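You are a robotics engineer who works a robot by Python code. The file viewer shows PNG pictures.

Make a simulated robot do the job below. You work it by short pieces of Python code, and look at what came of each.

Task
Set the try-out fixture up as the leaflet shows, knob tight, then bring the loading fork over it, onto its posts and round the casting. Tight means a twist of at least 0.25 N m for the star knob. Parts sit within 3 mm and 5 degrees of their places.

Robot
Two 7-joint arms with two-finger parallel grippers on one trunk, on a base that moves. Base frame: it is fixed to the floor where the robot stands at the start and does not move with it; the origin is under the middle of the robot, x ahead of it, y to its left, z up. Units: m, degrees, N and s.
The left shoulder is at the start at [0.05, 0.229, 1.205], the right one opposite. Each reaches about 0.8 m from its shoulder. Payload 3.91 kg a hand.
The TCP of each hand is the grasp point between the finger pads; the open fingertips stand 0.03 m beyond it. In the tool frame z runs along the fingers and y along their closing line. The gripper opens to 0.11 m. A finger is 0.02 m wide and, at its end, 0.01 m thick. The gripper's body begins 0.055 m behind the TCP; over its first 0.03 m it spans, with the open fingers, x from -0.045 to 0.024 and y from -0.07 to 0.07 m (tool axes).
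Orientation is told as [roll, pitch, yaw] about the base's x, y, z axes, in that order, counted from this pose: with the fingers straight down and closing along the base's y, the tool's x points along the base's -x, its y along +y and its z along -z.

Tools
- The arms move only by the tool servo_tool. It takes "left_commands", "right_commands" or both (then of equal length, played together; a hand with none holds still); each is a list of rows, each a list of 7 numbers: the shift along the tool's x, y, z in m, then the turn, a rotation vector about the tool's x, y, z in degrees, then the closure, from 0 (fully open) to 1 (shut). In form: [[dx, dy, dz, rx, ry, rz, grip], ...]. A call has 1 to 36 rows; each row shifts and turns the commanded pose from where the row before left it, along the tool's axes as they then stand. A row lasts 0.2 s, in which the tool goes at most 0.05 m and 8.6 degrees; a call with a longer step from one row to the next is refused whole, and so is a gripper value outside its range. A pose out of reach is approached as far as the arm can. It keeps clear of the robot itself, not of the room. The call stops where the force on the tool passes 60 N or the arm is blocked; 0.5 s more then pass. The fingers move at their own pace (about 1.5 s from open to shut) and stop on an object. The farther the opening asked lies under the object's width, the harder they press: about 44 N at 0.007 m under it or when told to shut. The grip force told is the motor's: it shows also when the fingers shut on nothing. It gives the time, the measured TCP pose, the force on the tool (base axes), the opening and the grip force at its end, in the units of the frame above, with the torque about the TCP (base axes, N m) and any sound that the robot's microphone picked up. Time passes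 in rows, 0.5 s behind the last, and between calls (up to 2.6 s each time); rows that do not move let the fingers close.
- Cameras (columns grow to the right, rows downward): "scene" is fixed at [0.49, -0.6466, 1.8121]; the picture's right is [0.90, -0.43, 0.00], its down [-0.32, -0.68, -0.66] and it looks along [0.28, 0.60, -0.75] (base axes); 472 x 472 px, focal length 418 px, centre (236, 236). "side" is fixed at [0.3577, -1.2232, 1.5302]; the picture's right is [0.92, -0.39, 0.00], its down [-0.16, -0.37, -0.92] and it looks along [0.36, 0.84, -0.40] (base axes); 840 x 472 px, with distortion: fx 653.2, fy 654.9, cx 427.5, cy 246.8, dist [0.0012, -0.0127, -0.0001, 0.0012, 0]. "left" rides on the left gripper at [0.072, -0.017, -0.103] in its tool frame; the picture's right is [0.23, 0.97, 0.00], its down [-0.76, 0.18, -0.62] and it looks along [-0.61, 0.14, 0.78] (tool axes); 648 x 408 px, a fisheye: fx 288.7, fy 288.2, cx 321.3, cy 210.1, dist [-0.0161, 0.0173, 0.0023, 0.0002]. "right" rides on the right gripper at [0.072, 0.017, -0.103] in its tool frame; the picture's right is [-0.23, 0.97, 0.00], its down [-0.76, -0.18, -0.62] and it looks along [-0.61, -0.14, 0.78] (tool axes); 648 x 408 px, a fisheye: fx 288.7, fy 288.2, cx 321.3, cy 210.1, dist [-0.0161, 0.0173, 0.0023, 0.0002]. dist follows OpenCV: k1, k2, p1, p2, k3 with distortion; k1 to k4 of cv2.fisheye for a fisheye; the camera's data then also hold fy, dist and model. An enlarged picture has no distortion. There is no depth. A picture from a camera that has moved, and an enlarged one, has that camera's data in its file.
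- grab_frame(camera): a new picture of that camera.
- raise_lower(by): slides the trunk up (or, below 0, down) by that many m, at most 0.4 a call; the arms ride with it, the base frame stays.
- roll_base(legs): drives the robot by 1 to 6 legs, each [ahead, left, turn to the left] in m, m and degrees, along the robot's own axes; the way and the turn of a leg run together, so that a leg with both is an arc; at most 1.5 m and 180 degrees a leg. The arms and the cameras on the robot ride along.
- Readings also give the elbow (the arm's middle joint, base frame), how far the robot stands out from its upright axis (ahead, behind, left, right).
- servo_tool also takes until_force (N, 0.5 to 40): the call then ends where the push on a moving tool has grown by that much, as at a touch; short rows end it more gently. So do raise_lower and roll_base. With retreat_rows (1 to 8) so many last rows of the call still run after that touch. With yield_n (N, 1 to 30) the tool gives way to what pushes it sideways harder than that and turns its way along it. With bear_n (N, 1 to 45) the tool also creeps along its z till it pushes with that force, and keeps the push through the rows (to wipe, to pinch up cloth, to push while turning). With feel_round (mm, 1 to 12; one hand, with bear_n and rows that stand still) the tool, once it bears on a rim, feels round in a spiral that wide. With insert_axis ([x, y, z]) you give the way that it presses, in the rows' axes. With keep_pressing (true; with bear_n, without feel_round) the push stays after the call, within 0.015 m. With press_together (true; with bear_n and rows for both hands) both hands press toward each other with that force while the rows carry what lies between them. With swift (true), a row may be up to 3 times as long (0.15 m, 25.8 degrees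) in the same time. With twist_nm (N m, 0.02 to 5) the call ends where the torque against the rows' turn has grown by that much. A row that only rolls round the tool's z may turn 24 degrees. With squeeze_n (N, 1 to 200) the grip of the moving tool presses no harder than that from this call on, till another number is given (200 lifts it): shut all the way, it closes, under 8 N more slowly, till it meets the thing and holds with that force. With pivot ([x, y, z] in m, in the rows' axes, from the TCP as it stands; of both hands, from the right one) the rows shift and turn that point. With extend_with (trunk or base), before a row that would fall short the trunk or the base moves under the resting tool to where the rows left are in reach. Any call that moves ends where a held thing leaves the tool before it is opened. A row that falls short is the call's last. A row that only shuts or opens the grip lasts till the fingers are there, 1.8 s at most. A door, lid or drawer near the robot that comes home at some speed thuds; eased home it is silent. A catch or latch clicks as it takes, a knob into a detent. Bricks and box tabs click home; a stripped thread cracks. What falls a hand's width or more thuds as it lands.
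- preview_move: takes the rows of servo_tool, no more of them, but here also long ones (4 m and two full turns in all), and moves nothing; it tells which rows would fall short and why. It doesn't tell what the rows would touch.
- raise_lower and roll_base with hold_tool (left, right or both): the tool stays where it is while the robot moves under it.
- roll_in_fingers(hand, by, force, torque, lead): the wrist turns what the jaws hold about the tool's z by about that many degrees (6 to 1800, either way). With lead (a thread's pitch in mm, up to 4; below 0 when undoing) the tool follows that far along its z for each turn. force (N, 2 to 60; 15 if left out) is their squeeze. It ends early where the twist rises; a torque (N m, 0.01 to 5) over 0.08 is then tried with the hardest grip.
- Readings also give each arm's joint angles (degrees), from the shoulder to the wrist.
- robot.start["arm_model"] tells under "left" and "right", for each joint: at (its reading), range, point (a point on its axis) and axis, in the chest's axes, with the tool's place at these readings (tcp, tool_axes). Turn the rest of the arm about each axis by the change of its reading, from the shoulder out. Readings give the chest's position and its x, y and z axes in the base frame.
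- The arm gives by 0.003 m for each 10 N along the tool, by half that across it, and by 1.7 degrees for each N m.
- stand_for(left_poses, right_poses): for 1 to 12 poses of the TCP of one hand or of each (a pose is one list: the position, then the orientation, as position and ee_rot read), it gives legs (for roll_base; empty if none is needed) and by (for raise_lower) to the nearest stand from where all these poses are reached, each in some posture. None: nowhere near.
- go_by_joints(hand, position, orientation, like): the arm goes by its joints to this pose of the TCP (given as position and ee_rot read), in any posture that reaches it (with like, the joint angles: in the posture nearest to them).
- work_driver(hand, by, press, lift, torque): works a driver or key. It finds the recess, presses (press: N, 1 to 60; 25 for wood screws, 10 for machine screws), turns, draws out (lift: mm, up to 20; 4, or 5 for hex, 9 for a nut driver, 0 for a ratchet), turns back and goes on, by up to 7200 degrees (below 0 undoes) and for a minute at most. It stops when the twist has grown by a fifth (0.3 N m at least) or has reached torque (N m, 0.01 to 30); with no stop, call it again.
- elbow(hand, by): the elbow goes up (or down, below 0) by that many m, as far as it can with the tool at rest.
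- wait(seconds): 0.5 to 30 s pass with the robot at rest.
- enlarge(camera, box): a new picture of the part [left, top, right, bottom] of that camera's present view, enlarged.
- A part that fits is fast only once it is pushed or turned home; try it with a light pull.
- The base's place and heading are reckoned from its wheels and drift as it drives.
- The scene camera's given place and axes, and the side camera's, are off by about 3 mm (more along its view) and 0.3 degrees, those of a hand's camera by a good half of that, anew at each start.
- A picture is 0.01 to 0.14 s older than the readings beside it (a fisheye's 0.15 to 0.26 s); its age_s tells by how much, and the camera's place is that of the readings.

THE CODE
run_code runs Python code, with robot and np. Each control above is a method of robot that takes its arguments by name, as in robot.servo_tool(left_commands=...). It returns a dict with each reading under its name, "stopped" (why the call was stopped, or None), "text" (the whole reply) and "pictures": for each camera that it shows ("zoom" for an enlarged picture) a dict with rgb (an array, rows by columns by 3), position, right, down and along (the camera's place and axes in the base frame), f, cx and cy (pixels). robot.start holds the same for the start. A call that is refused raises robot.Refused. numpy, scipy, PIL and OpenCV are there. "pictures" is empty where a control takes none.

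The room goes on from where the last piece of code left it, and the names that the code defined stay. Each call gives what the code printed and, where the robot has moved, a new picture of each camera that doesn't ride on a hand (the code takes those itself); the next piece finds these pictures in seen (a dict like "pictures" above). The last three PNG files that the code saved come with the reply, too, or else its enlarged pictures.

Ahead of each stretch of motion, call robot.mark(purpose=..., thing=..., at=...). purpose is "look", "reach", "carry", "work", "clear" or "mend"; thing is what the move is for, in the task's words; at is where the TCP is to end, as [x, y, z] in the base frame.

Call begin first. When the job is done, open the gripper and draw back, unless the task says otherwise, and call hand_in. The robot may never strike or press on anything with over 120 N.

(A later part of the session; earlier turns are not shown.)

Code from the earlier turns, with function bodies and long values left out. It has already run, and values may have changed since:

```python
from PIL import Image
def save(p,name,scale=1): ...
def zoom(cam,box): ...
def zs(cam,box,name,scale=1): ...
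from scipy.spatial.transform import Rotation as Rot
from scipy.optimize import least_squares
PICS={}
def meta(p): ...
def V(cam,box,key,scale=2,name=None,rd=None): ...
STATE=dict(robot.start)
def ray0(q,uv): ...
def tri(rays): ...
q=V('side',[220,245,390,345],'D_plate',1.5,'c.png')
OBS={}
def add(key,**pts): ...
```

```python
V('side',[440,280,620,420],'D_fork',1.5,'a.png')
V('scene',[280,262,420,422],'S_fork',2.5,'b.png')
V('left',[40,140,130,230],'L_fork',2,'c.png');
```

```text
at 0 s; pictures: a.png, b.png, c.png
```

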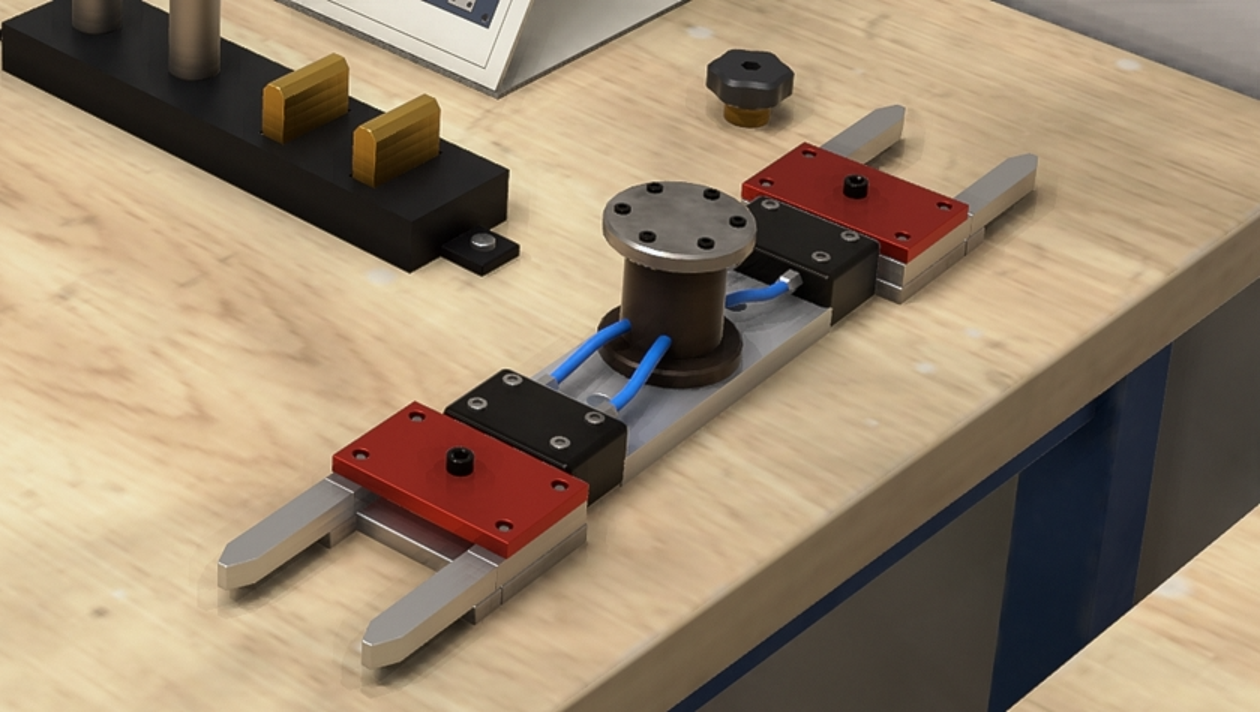

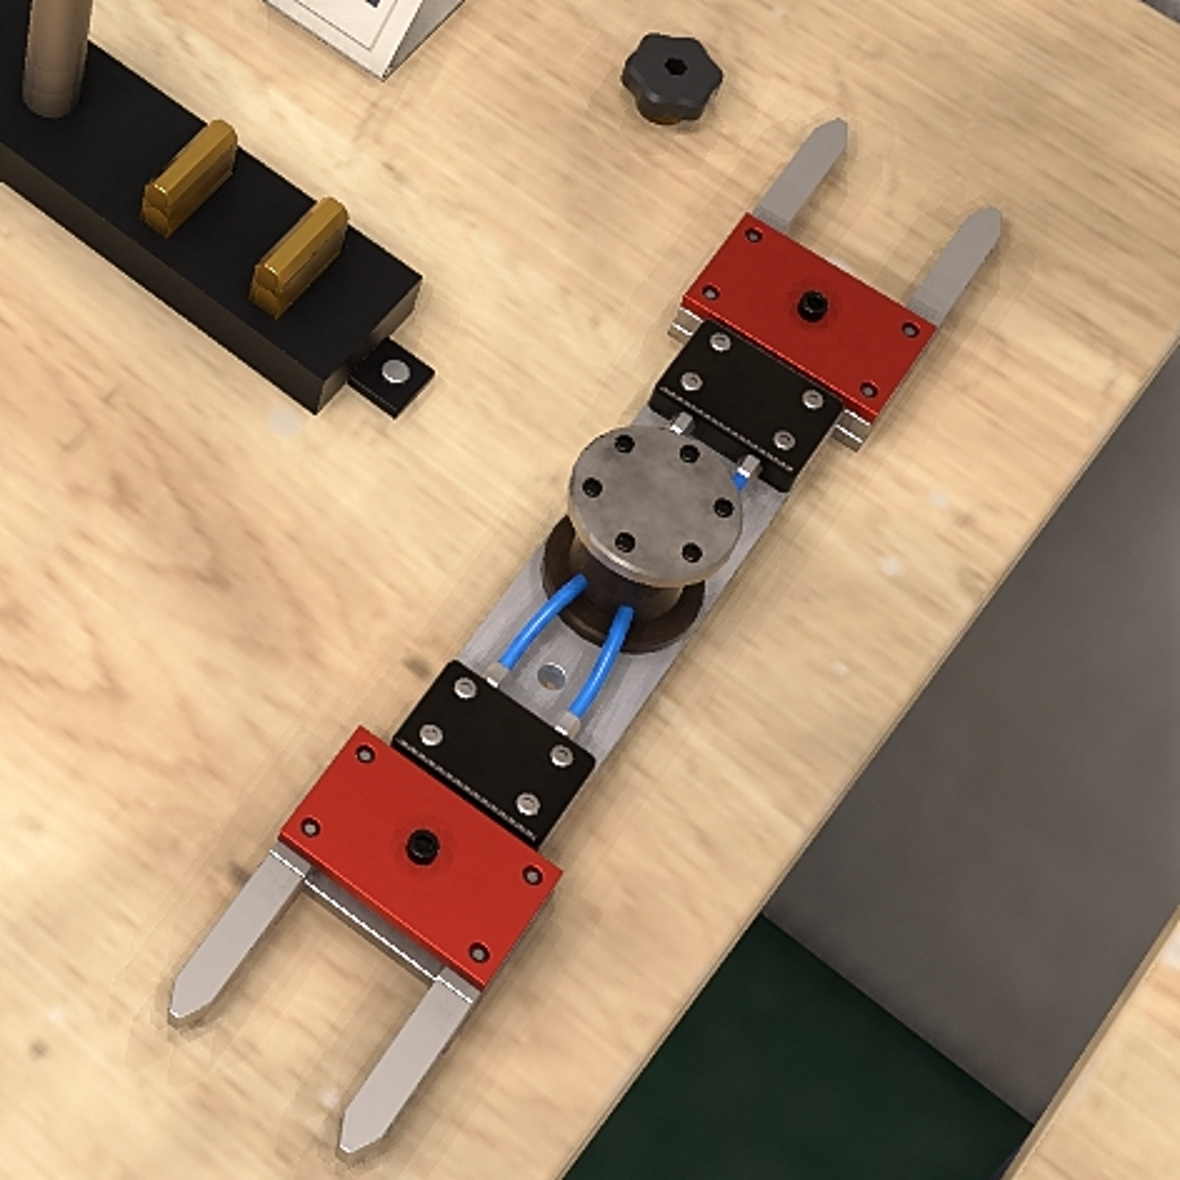

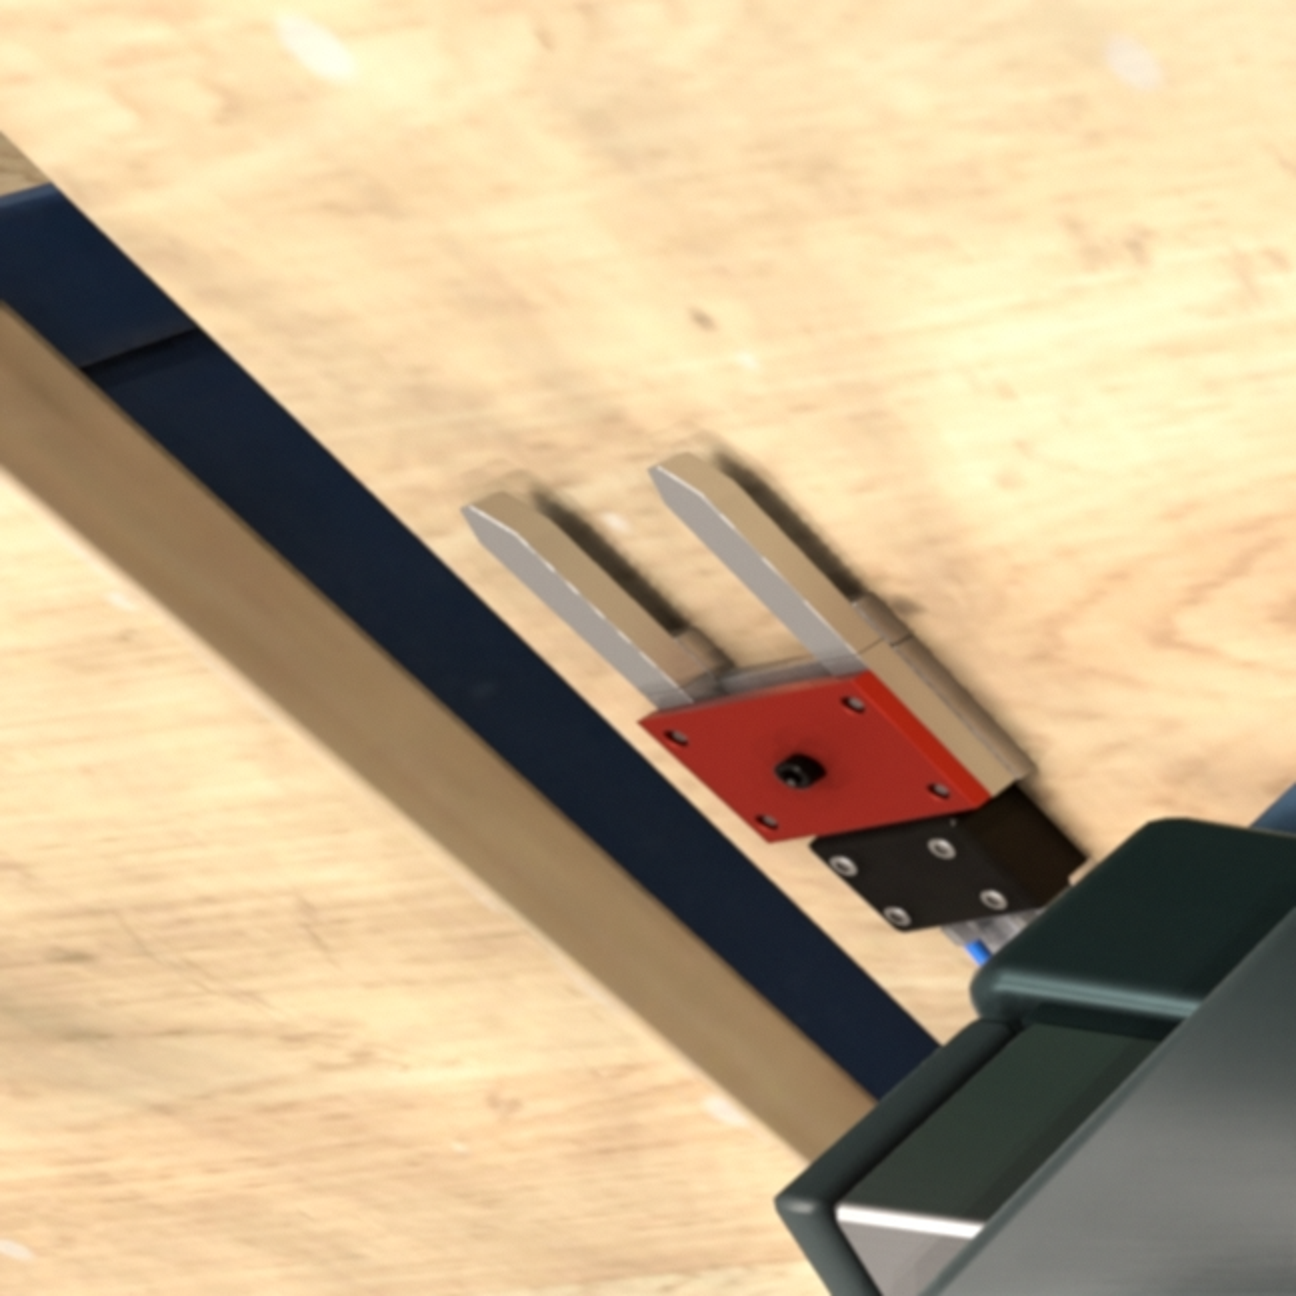

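```python
add('D_rack',po1=(394,29),po2=(527,83),ps1=(394,71),ps2=(527,127),rFL=(267,335),rFR=(814,599),rBR=(943,532),rFRb=(812,668),rFLb=(268,398),rsR=(909,624),j1a=(623,414),j1b=(637,421),j1c=(710,376),j1d=(724,382),j2a=(744,471),j2b=(758,479),j2c=(832,430),j2d=(846,437))
add('S_rack',po1=(302,95),po2=(515,242),ps1=(299,141),ps2=(511,289),rFL=(103,410),rFR=(934,1030),rBR=(1098,854),rFRb=(920,1086),rFLb=(99,472),rsR=(1053,1012),rsL=(145,350),j1a=(648,700),j1b=(667,711),j1c=(759,591),j1d=(778,603),j2a=(833,834),j2b=(853,847),j2c=(943,720),j2d=(963,733))
add('L_plate',rsL=(527,1190))
add('D_fork',fa1=(417,416),fa2=(361,455),fa3=(504,526),fa4=(560,486),fb1=(512,379),fb2=(477,403),fb3=(560,442),fb4=(594,417),fc1=(809,153),fc2=(766,182),fc3=(902,236),fc4=(944,206),fd1=(770,204),fd3=(821,256),fd4=(850,236),g1=(655,186),g2=(712,193),g3=(737,220),g4=(706,242),g5=(648,235),g6=(622,207),fh1=(599,400),ft1=(222,564),ft2=(366,643),ft3=(901,106),ft4=(1033,155),knob=(751,66),lfBR=(497,96))
add('S_fork',fa1=(365,754),fa2=(310,828),fa3=(479,953),fa4=(532,876),fb1=(465,687),fb2=(431,734),fb3=(528,803),fb4=(562,755),fc1=(753,235),fc2=(711,292),fc3=(868,390),fc4=(910,329),fd1=(720,342),fd3=(784,440),fd4=(813,399),g1=(625,443),g2=(689,453),g3=(724,507),g4=(692,551),g5=(626,541),g6=(592,487),fh1=(551,676),ft1=(174,1015),ft2=(346,1149),ft3=(842,120),ft4=(995,208),knob=(676,66),lfBR=(384,77))
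add('L_fork',fa2=(854,704),fa1=(940,790),fa3=(678,737),fa4=(767,822),fb1=(992,899),fb2=(941,848),fb3=(842,866),fb4=(897,916),ft1=(653,471),ft2=(465,509))
V('side',[195,100,265,170],'D_lf',1.5,'a.png')
V('scene',[55,145,130,220],'S_lf',2,'b.png')
V('side',[130,195,200,265],'D_rf',1.5,'c.png');
```

```text
at 0 s; pictures: a.png, b.png, c.png
```

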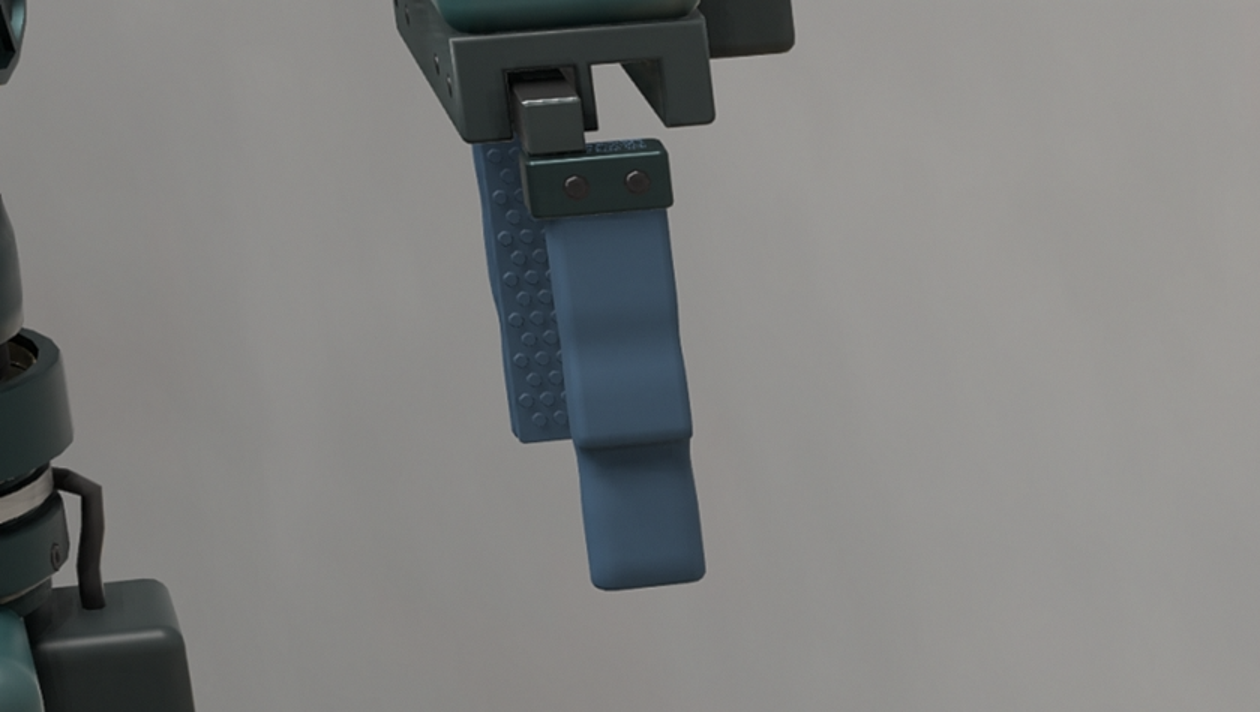

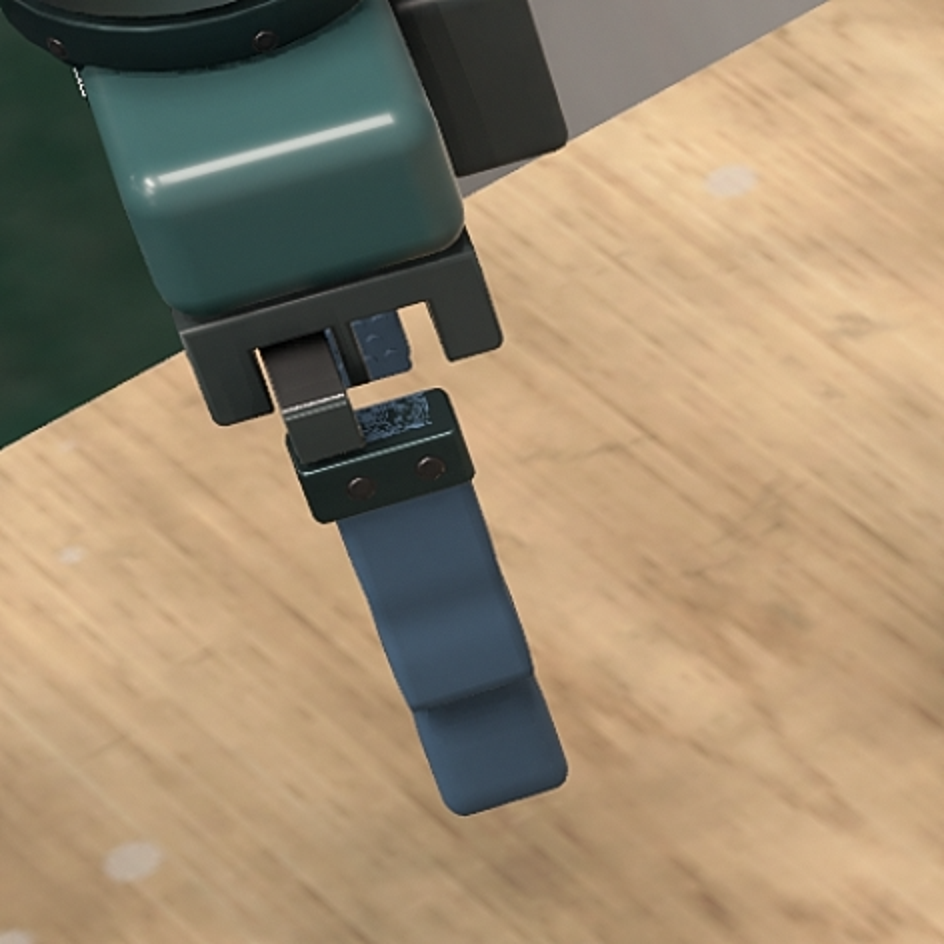

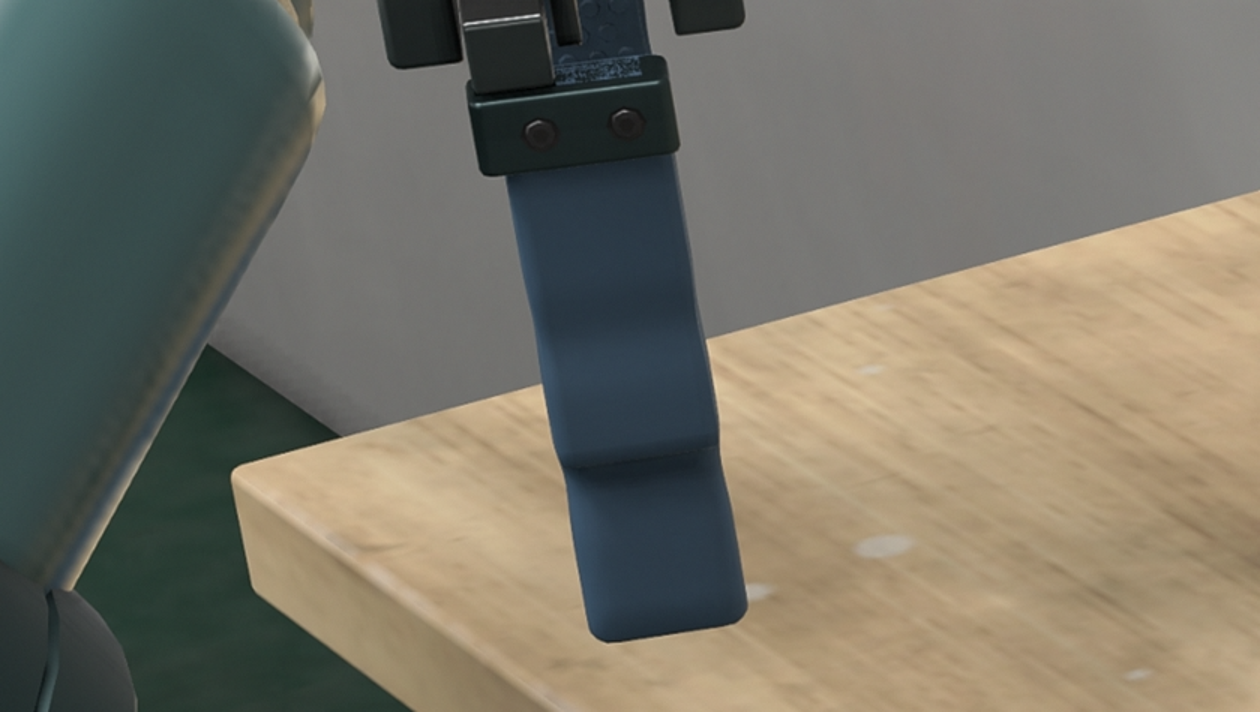

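```python
R00=np.diag([-1.,1.,-1.])
def Rtool(rpy): return Rot.from_euler('xyz',rpy,degrees=True).as_matrix()@R00
def rpy_of(R): return Rot.from_matrix(R@R00).as_euler('xyz',degrees=True)
STAND=0
for k,q in PICS.items():
    q['stand']=0; q['state']={kk:np.array(robot.start[kk]) for kk in ('left_position','left_ee_rot','right_position','right_ee_rot','left_gripper_width','right_gripper_width')}; q['pose_id']=0
POSE_ID=0
_V=V
def V(cam,box,key,scale=2,name=None):
    q=_V(cam,box,key,scale,name); q['stand']=STAND; q['pose_id']=POSE_ID
    q['state']={kk:np.array(STATE[kk]) for kk in ('left_position','left_ee_rot','right_position','right_ee_rot','left_gripper_width','right_gripper_width')}
    return q
HOBS=[]  # (key, hand, side(+1/-1 tool y), xsign, uv): finger-carriage screws
HOBS+=[('D_lf','left',-1,+1,(575,186)),('D_lf','left',-1,-1,(637,181)),('S_lf','left',-1,+1,(360,488)),('S_lf','left',-1,-1,(430,468)),('D_rf','right',-1,+1,(539,133)),('D_rf','right',-1,-1,(626,123))]
CAMS=['scene','side','left','right']
CAL={c:np.zeros(6) for c in CAMS}; TS={0:np.zeros(3)}; PT={}; SCREW=np.array([0.006,0.02,-0.045]); PERR={}
def Tst(s,ts=None):
    t=(ts or TS)[s]; c,sn=np.cos(t[2]),np.sin(t[2]); return np.array([[c,-sn,0],[sn,c,0],[0,0,1.]]),np.array([t[0],t[1],0.])
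def campose(q,cal=None,ts=None,perr=None):
    d=(cal or CAL)[q['cam']]
    R=Rot.from_rotvec(d[3:]).as_matrix()@q['R']; C=q['C']+d[:3]@q['R']
    if q['cam'] in('left','right'):
        e=(PERR if perr is None else perr).get((q['cam'],q['pose_id']))
        if e is not None:
            R=Rot.from_rotvec(e[3:]).as_matrix()@R; C=C+e[:3]
        A,b=Tst(q['stand'],ts); C=A@C+b; R=R@A.T
    return C,R
def proj(q,P,pose=None):
    if isinstance(q,str): q=PICS[q]
    C,R=pose or campose(q); X=(np.asarray(P)-C)@R.T
    return np.stack([q['cx']+q['f']*X[...,0]/X[...,2],q['cy']+q['f']*X[...,1]/X[...,2]],-1)
def ray(q,uv):
    if isinstance(q,str): q=PICS[q]
    C,R=campose(q); d=np.array([(uv[0]-q['cx'])/q['f'],(uv[1]-q['cy'])/q['f'],1.0])@R; return C,d/np.linalg.norm(d)
def onz(q,uv,z):
    C,d=ray(q,uv); return C+d*(z-C[2])/d[2]
LEVEL=[['pFL','pBL','pBR','pFR','h1','h2','lab1','lab2','lab3','lab4'],['pFRb','pBRb','pFLb','nEb','nCb','nAb','nFb','rFRb','rFLb'],['nA','nB','nC','nD','nE','nF','nG','nH','nS','nh1','nh2'],['fa1','fa2','fa3','fa4','fc1','fc2','fc3','fc4']]
from scipy.sparse import lil_matrix
def BA(verbose=True,sig=1.2):
    global SCREW
    names=[n for n,o in OBS.items() if len(o)>=2]
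    stands=[s for s in TS if s!=0]
    keys=sorted({k for n in names for k in OBS[n]}|{h[0] for h in HOBS})
    pids=sorted({(PICS[k]['cam'],PICS[k]['pose_id']) for k in keys if PICS[k]['cam'] in('left','right')})
    x0=np.concatenate([CAL[c] for c in CAMS]+[TS[s] for s in stands]+[SCREW]+[PERR.get(p,np.zeros(6)) for p in pids]+[PT[n] if n in PT else tri([ray(k,uv) for k,uv in OBS[n].items()])[0] for n in names])
    ni={n:i for i,n in enumerate(names)}
    byk={k:([ni[n] for n in names if k in OBS[n]],np.array([OBS[n][k] for n in names if k in OBS[n]])) for k in keys}
    def unpack(x):
        cal={c:x[6*i:6*i+6] for i,c in enumerate(CAMS)}; o=24; ts={0:np.zeros(3)}
        for s in stands: ts[s]=x[o:o+3]; o+=3
        sc=x[o:o+3]; o+=3; pe={}
        for p in pids: pe[p]=x[o:o+6]; o+=6
        return cal,ts,sc,pe,x[o:].reshape(-1,3)
    def res(x,detail=False):
        cal,ts,sc,pe,P=unpack(x); r=[]; det={}
        poses={k:campose(PICS[k],cal,ts,pe) for k in keys}
        for k,(ii,uv) in byk.items():
            if ii:
                e=(proj(PICS[k],P[ii],poses[k])-uv); r.append((e/(sig*PICS[k].get('sig',1))).ravel())
                if detail:
                    for i,ee in zip(ii,e): det[(names[i],k)]=ee
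        for k,h,sy,sx,uv in HOBS:
            q=PICS[k]; st=q['state']; p=st[h+'_position']+Rtool(st[h+'_ee_rot'])@np.array([sx*sc[0],sy*(st[h+'_gripper_width']/2+sc[1]),sc[2]])
            A,b=Tst(q['stand'],ts); e=proj(q,A@p+b,poses[k])-uv; r.append(e/3.0)
            if detail: det[('screw',h,sx,k)]=e
        for c in CAMS:
            s=np.array([.003,.003,.005]+[np.radians(.3)]*3)*(1 if c in('scene','side') else .55)
            r.append(cal[c]/s)
        for s in stands: r.append(ts[s]/np.array([.01,.01,.02]))
        for p in pids: r.append(pe[p]/np.array([.0003]*3+[np.radians(.04)]*3))
        r.append((sc-np.array([0.006,0.02,-0.045]))/0.02)
        for g in LEVEL:
            z=np.array([P[ni[n],2] for n in g if n in ni]); 
            if len(z): r.append((z-z.mean())/0.0003)
        return det if detail else np.concatenate(r)
    s=least_squares(res,x0,loss='soft_l1',f_scale=2.0,x_scale=0.001,max_nfev=25)
    cal,ts,sc,pe,P=unpack(s.x)
    for c in CAMS: CAL[c]=cal[c].copy()
    for k in ts: TS[k]=ts[k].copy()
    PERR.update({k:v.copy() for k,v in pe.items()}); SCREW=sc.copy()
    for n in names: PT[n]=P[ni[n]].copy()
    det=res(s.x,True)
    if verbose:
        print('rms',np.sqrt(np.mean([e@e for e in det.values()])/2),'screw',SCREW,'TS',TS)
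        for c in CAMS: print(c,np.round(CAL[c][:3]*1000,1),np.round(np.degrees(CAL[c][3:]),2))
        print([(k,np.round(e,1)) for k,e in det.items() if np.linalg.norm(e)>4])
    return s
s=BA()
for n,p in PT.items(): print(n,p)
```

```text
rms 0.5351327398299496 screw [ 0.0056  0.0163 -0.0477] TS {0: array([0., 0., 0.])}
scene [ 1.6 -1.9 -2.5] [-0.02 -0.15 -0.41]
side [ 0.4  1.9 -0.8] [-0.04 -0.18  0.02]
left [ 0.3  1.4 -1.6] [-0.02  0.06 -0.1 ]
right [-0.4 -1.5  1.9] [-0.06  0.06  0.08]
[]
pFL [0.4667 0.2255 0.857 ]
pBL [0.6253 0.2863 0.8572]
pBR [ 0.7537 -0.0504  0.8572]
pFR [ 0.5961 -0.1107  0.8567]
h1 [0.5853 0.2232 0.8572]
h2 [0.6176 0.1389 0.8572]
lab1 [0.4991 0.1745 0.8573]
lab2 [0.5141 0.1801 0.8572]
lab3 [0.5502 0.086  0.8574]
lab4 [0.5351 0.0802 0.8573]
d1 [ 0.5865 -0.0159  0.8773]
d2 [ 0.5993 -0.0496  0.8773]
stud [ 0.6174 -0.024   0.8999]
pFRb [ 0.5957 -0.1109  0.838 ]
pBRb [ 0.7537 -0.0503  0.838 ]
pFLb [0.4665 0.2255 0.8379]
nA [0.8315 0.6598 0.8652]
nB [0.915  0.7068 0.8652]
nC [0.8686 0.5946 0.8651]
nD [0.9516 0.64   0.8653]
nE [0.9142 0.5529 0.8652]
nF [0.9626 0.5801 0.865 ]
nG [0.8859 0.6029 0.8653]
nH [0.9347 0.6308 0.8651]
nS [0.9199 0.6    0.8652]
nh1 [0.9166 0.5683 0.8652]
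nh2 [0.9482 0.586  0.8652]
nEb [0.9139 0.5531 0.8379]
nCb [0.8683 0.5943 0.8379]
nAb [0.8312 0.6602 0.8379]
nFb [0.9622 0.5793 0.838 ]
s1a [0.8476 0.6491 0.8653]
s1b [0.8587 0.6553 0.8653]
s1c [0.8782 0.6197 0.8653]
s1d [0.8672 0.6131 0.8656]
s2a [0.9053 0.6815 0.865 ]
s2b [0.916  0.6872 0.8651]
t1 [0.8579 0.6631 0.8659]
t2 [0.8994 0.6858 0.8658]
t3 [0.8525 0.6714 0.8833]
l1 [0.8841 0.616  0.8653]
l2 [0.8878 0.6084 0.866 ]
l3 [0.929  0.6311 0.8665]
po1 [ 0.8704 -0.0159  0.9714]
po2 [ 0.8916 -0.0721  0.9715]
ps1 [ 0.87   -0.0167  0.9571]
ps2 [ 0.8913 -0.0731  0.9569]
rFL [0.8322 0.0009 0.861 ]
rFR [ 0.9167 -0.2242  0.8621]
rBR [ 0.9731 -0.2018  0.8607]
rFRb [ 0.9172 -0.2238  0.838 ]
rFLb [0.8315 0.0004 0.8379]
rsR [ 0.9493 -0.2245  0.8462]
j1a [ 0.8944 -0.1387  0.8867]
j1b [ 0.8973 -0.1423  0.8853]
j1c [ 0.9321 -0.1233  0.8848]
j1d [ 0.9346 -0.1276  0.8841]
j2a [ 0.9125 -0.1852  0.8863]
j2b [ 0.9152 -0.1892  0.885 ]
j2c [ 0.9502 -0.1699  0.8848]
j2d [ 0.9527 -0.1743  0.8839]
rsL [0.8549 0.0227 0.8462]
fa1 [ 0.8538 -0.3465  0.8621]
fa2 [ 0.8245 -0.3598  0.862 ]
fa3 [ 0.8499 -0.4164  0.8619]
fa4 [ 0.8791 -0.4035  0.8621]
fb1 [ 0.8944 -0.3427  0.8654]
fb2 [ 0.8754 -0.3513  0.8652]
fb3 [ 0.8902 -0.3842  0.8653]
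fb4 [ 0.9094 -0.3754  0.8652]
fc1 [ 1.0915 -0.2399  0.8621]
fc2 [ 1.0624 -0.253   0.8621]
fc3 [ 1.0874 -0.3098  0.8621]
fc4 [ 1.1169 -0.2966  0.862 ]
fd1 [ 1.0507 -0.2727  0.8651]
fd3 [ 1.0464 -0.3142  0.8652]
fd4 [ 1.0659 -0.3054  0.8648]
g1 [ 0.9727 -0.3077  0.9091]
g2 [ 0.9898 -0.3197  0.9086]
g3 [ 0.9874 -0.3409  0.9091]
g4 [ 0.9688 -0.349   0.9085]
g5 [ 0.9517 -0.337   0.9088]
g6 [ 0.9532 -0.3163  0.9092]
fh1 [ 0.9295 -0.3465  0.8495]
ft1 [ 0.7574 -0.3899  0.8553]
ft2 [ 0.7828 -0.4466  0.8552]
ft3 [ 1.1589 -0.2097  0.8549]
ft4 [ 1.1843 -0.2662  0.8548]
knob [ 1.1126 -0.1653  0.8622]
lfBR [ 1.0219 -0.108   0.8384]
at 0 s; pictures: none, as the robot has not moved
```

```python
V('side',[340,216,396,272],'D_cast',1.5,'a.png')
V('scene',[184,190,232,238],'S_cast',2.5,'b.png')
V('left',[295,195,365,265],'L_cast',2,'c.png');
```

```text
at 0 s; pictures: a.png, b.png, c.png
```

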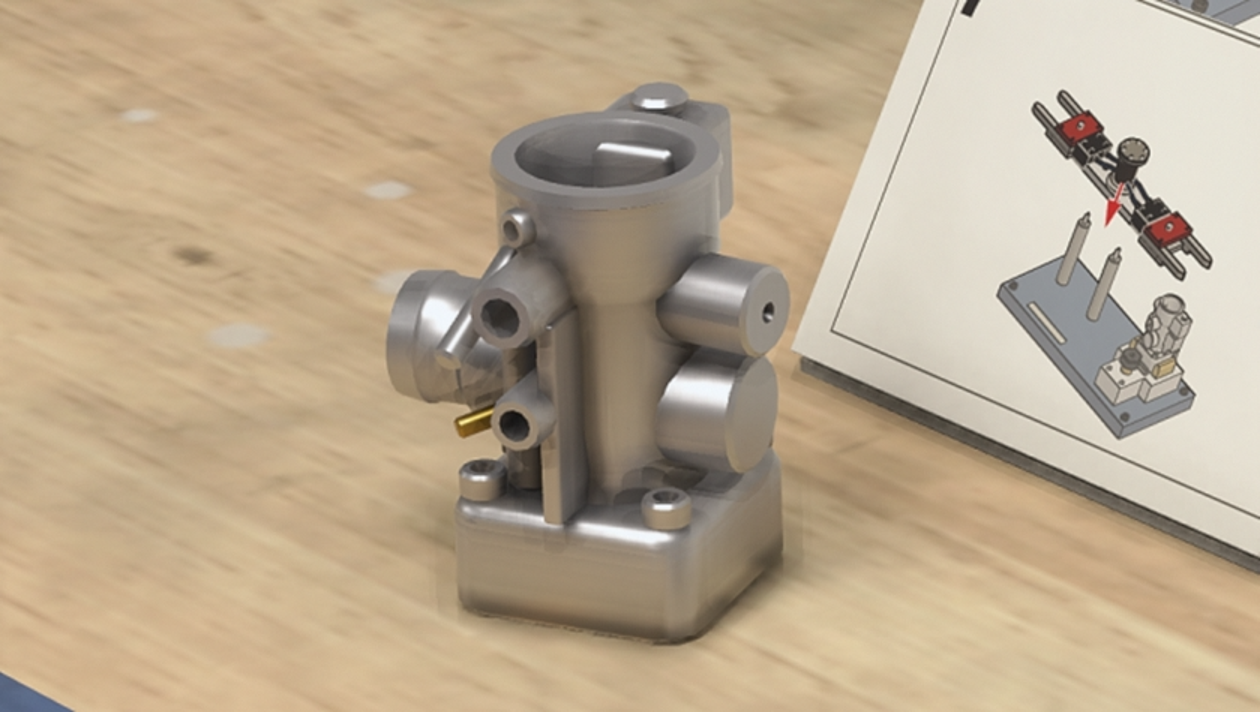

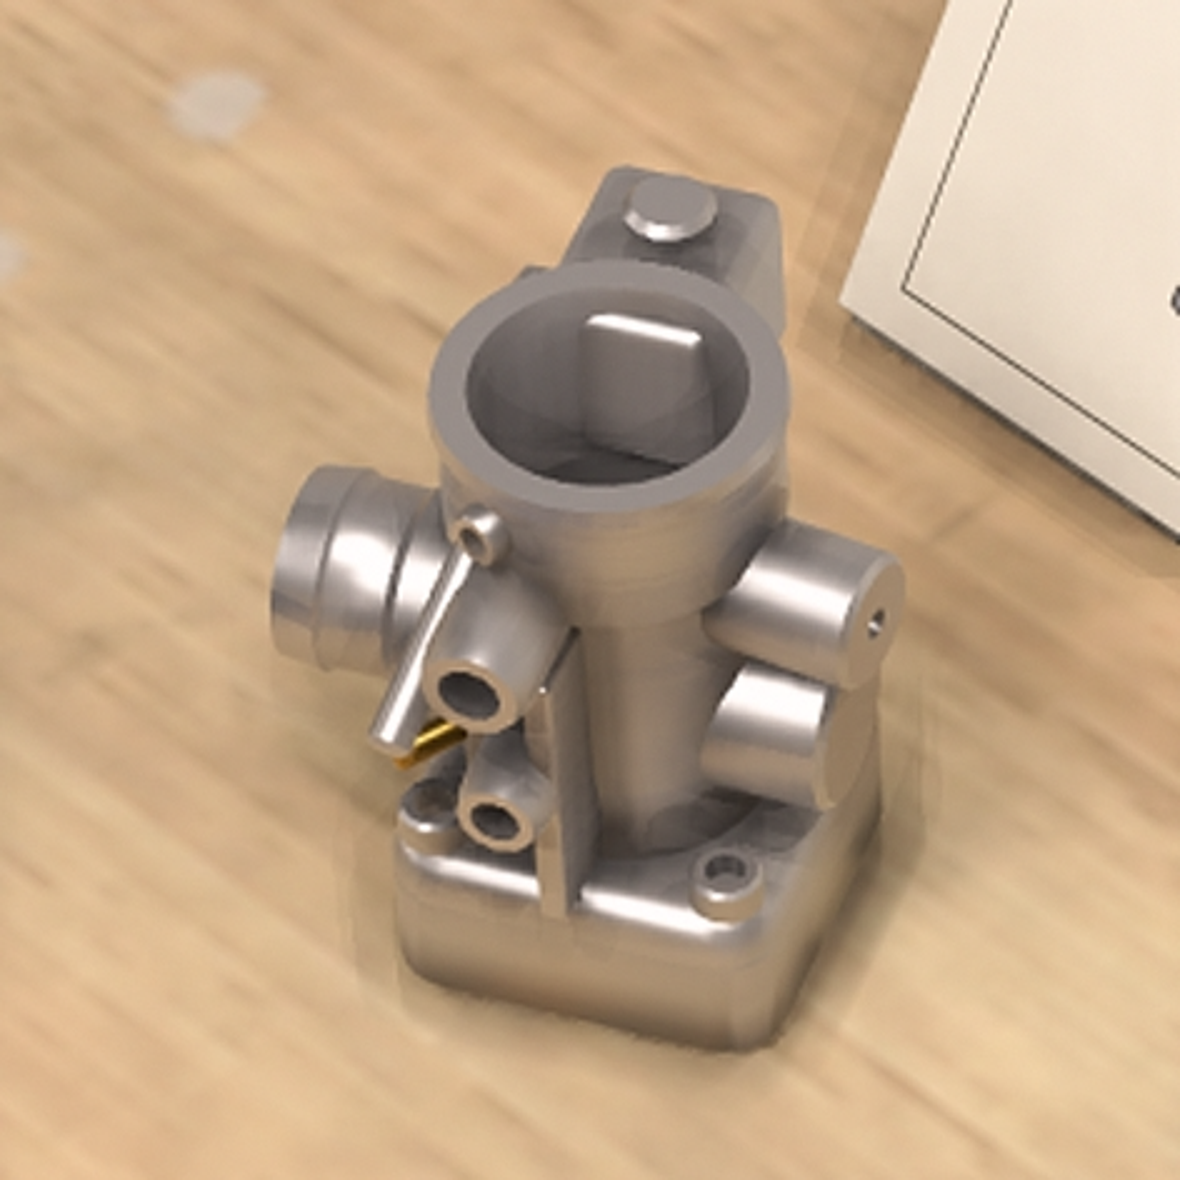

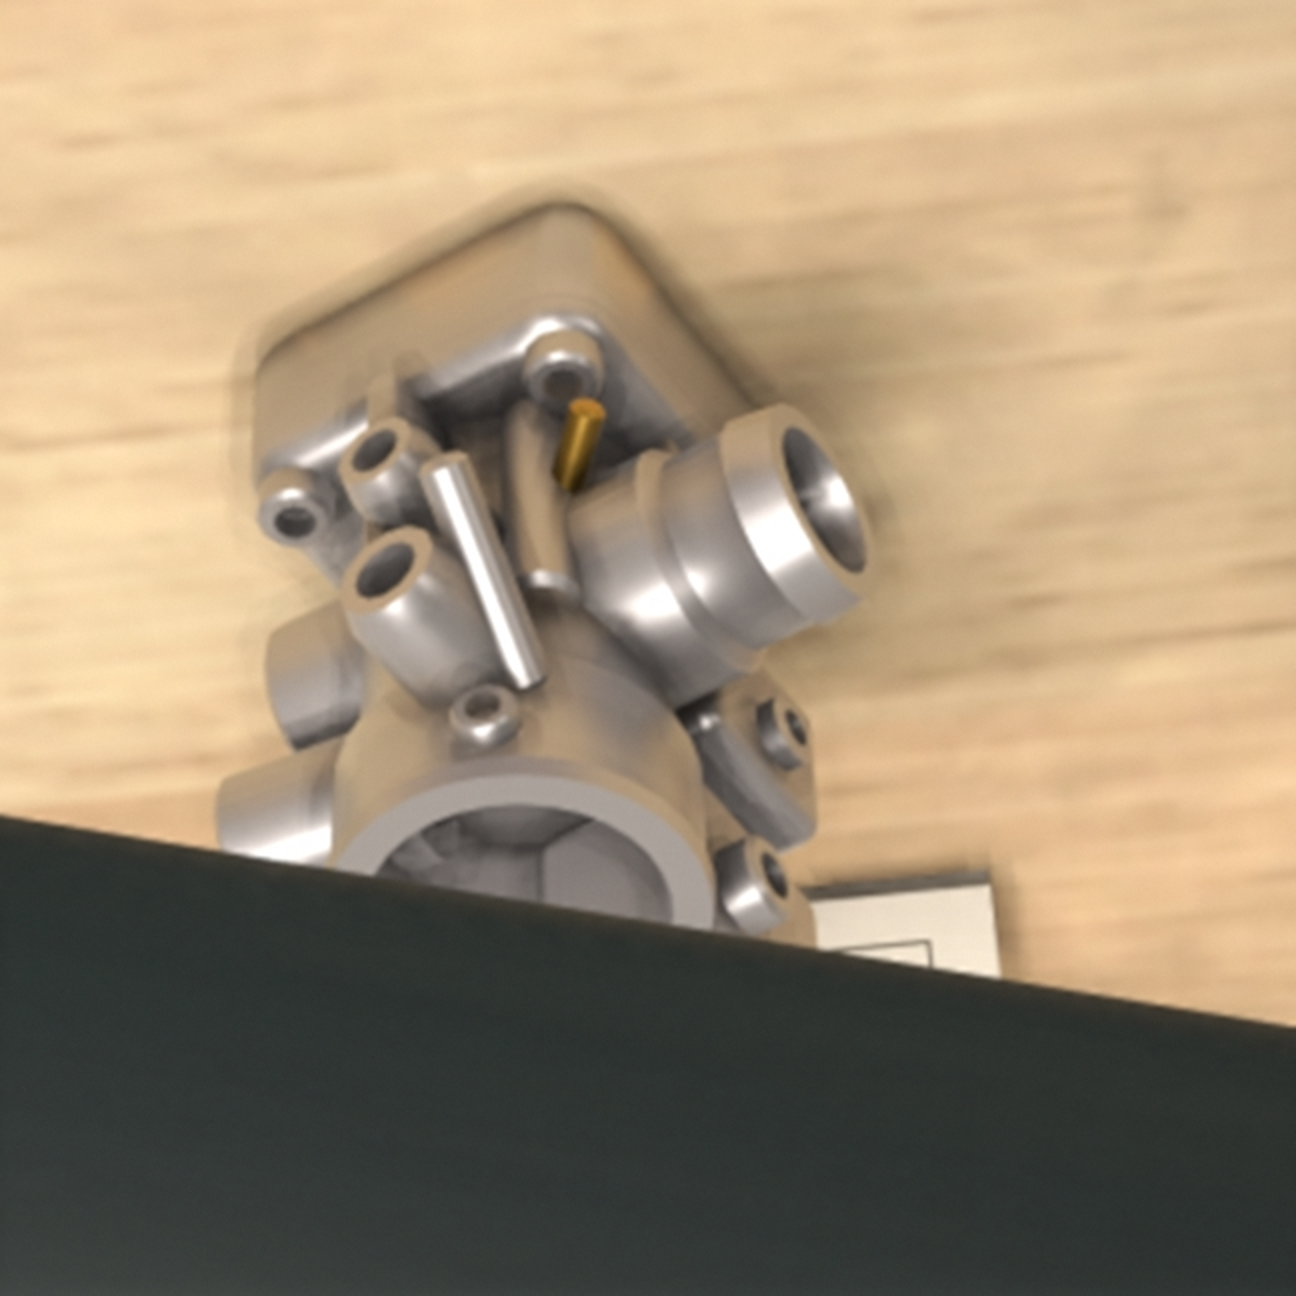

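```python
V('side',[0,0,840,472],'D_all',1.5,'a.png')
V('scene',[0,0,472,472],'S_all',2.5,'b.png')
V('scene',[288,226,332,270],'S_above',2.5,'c.png');
```

```text
at 0 s; pictures: a.png, b.png, c.png
```

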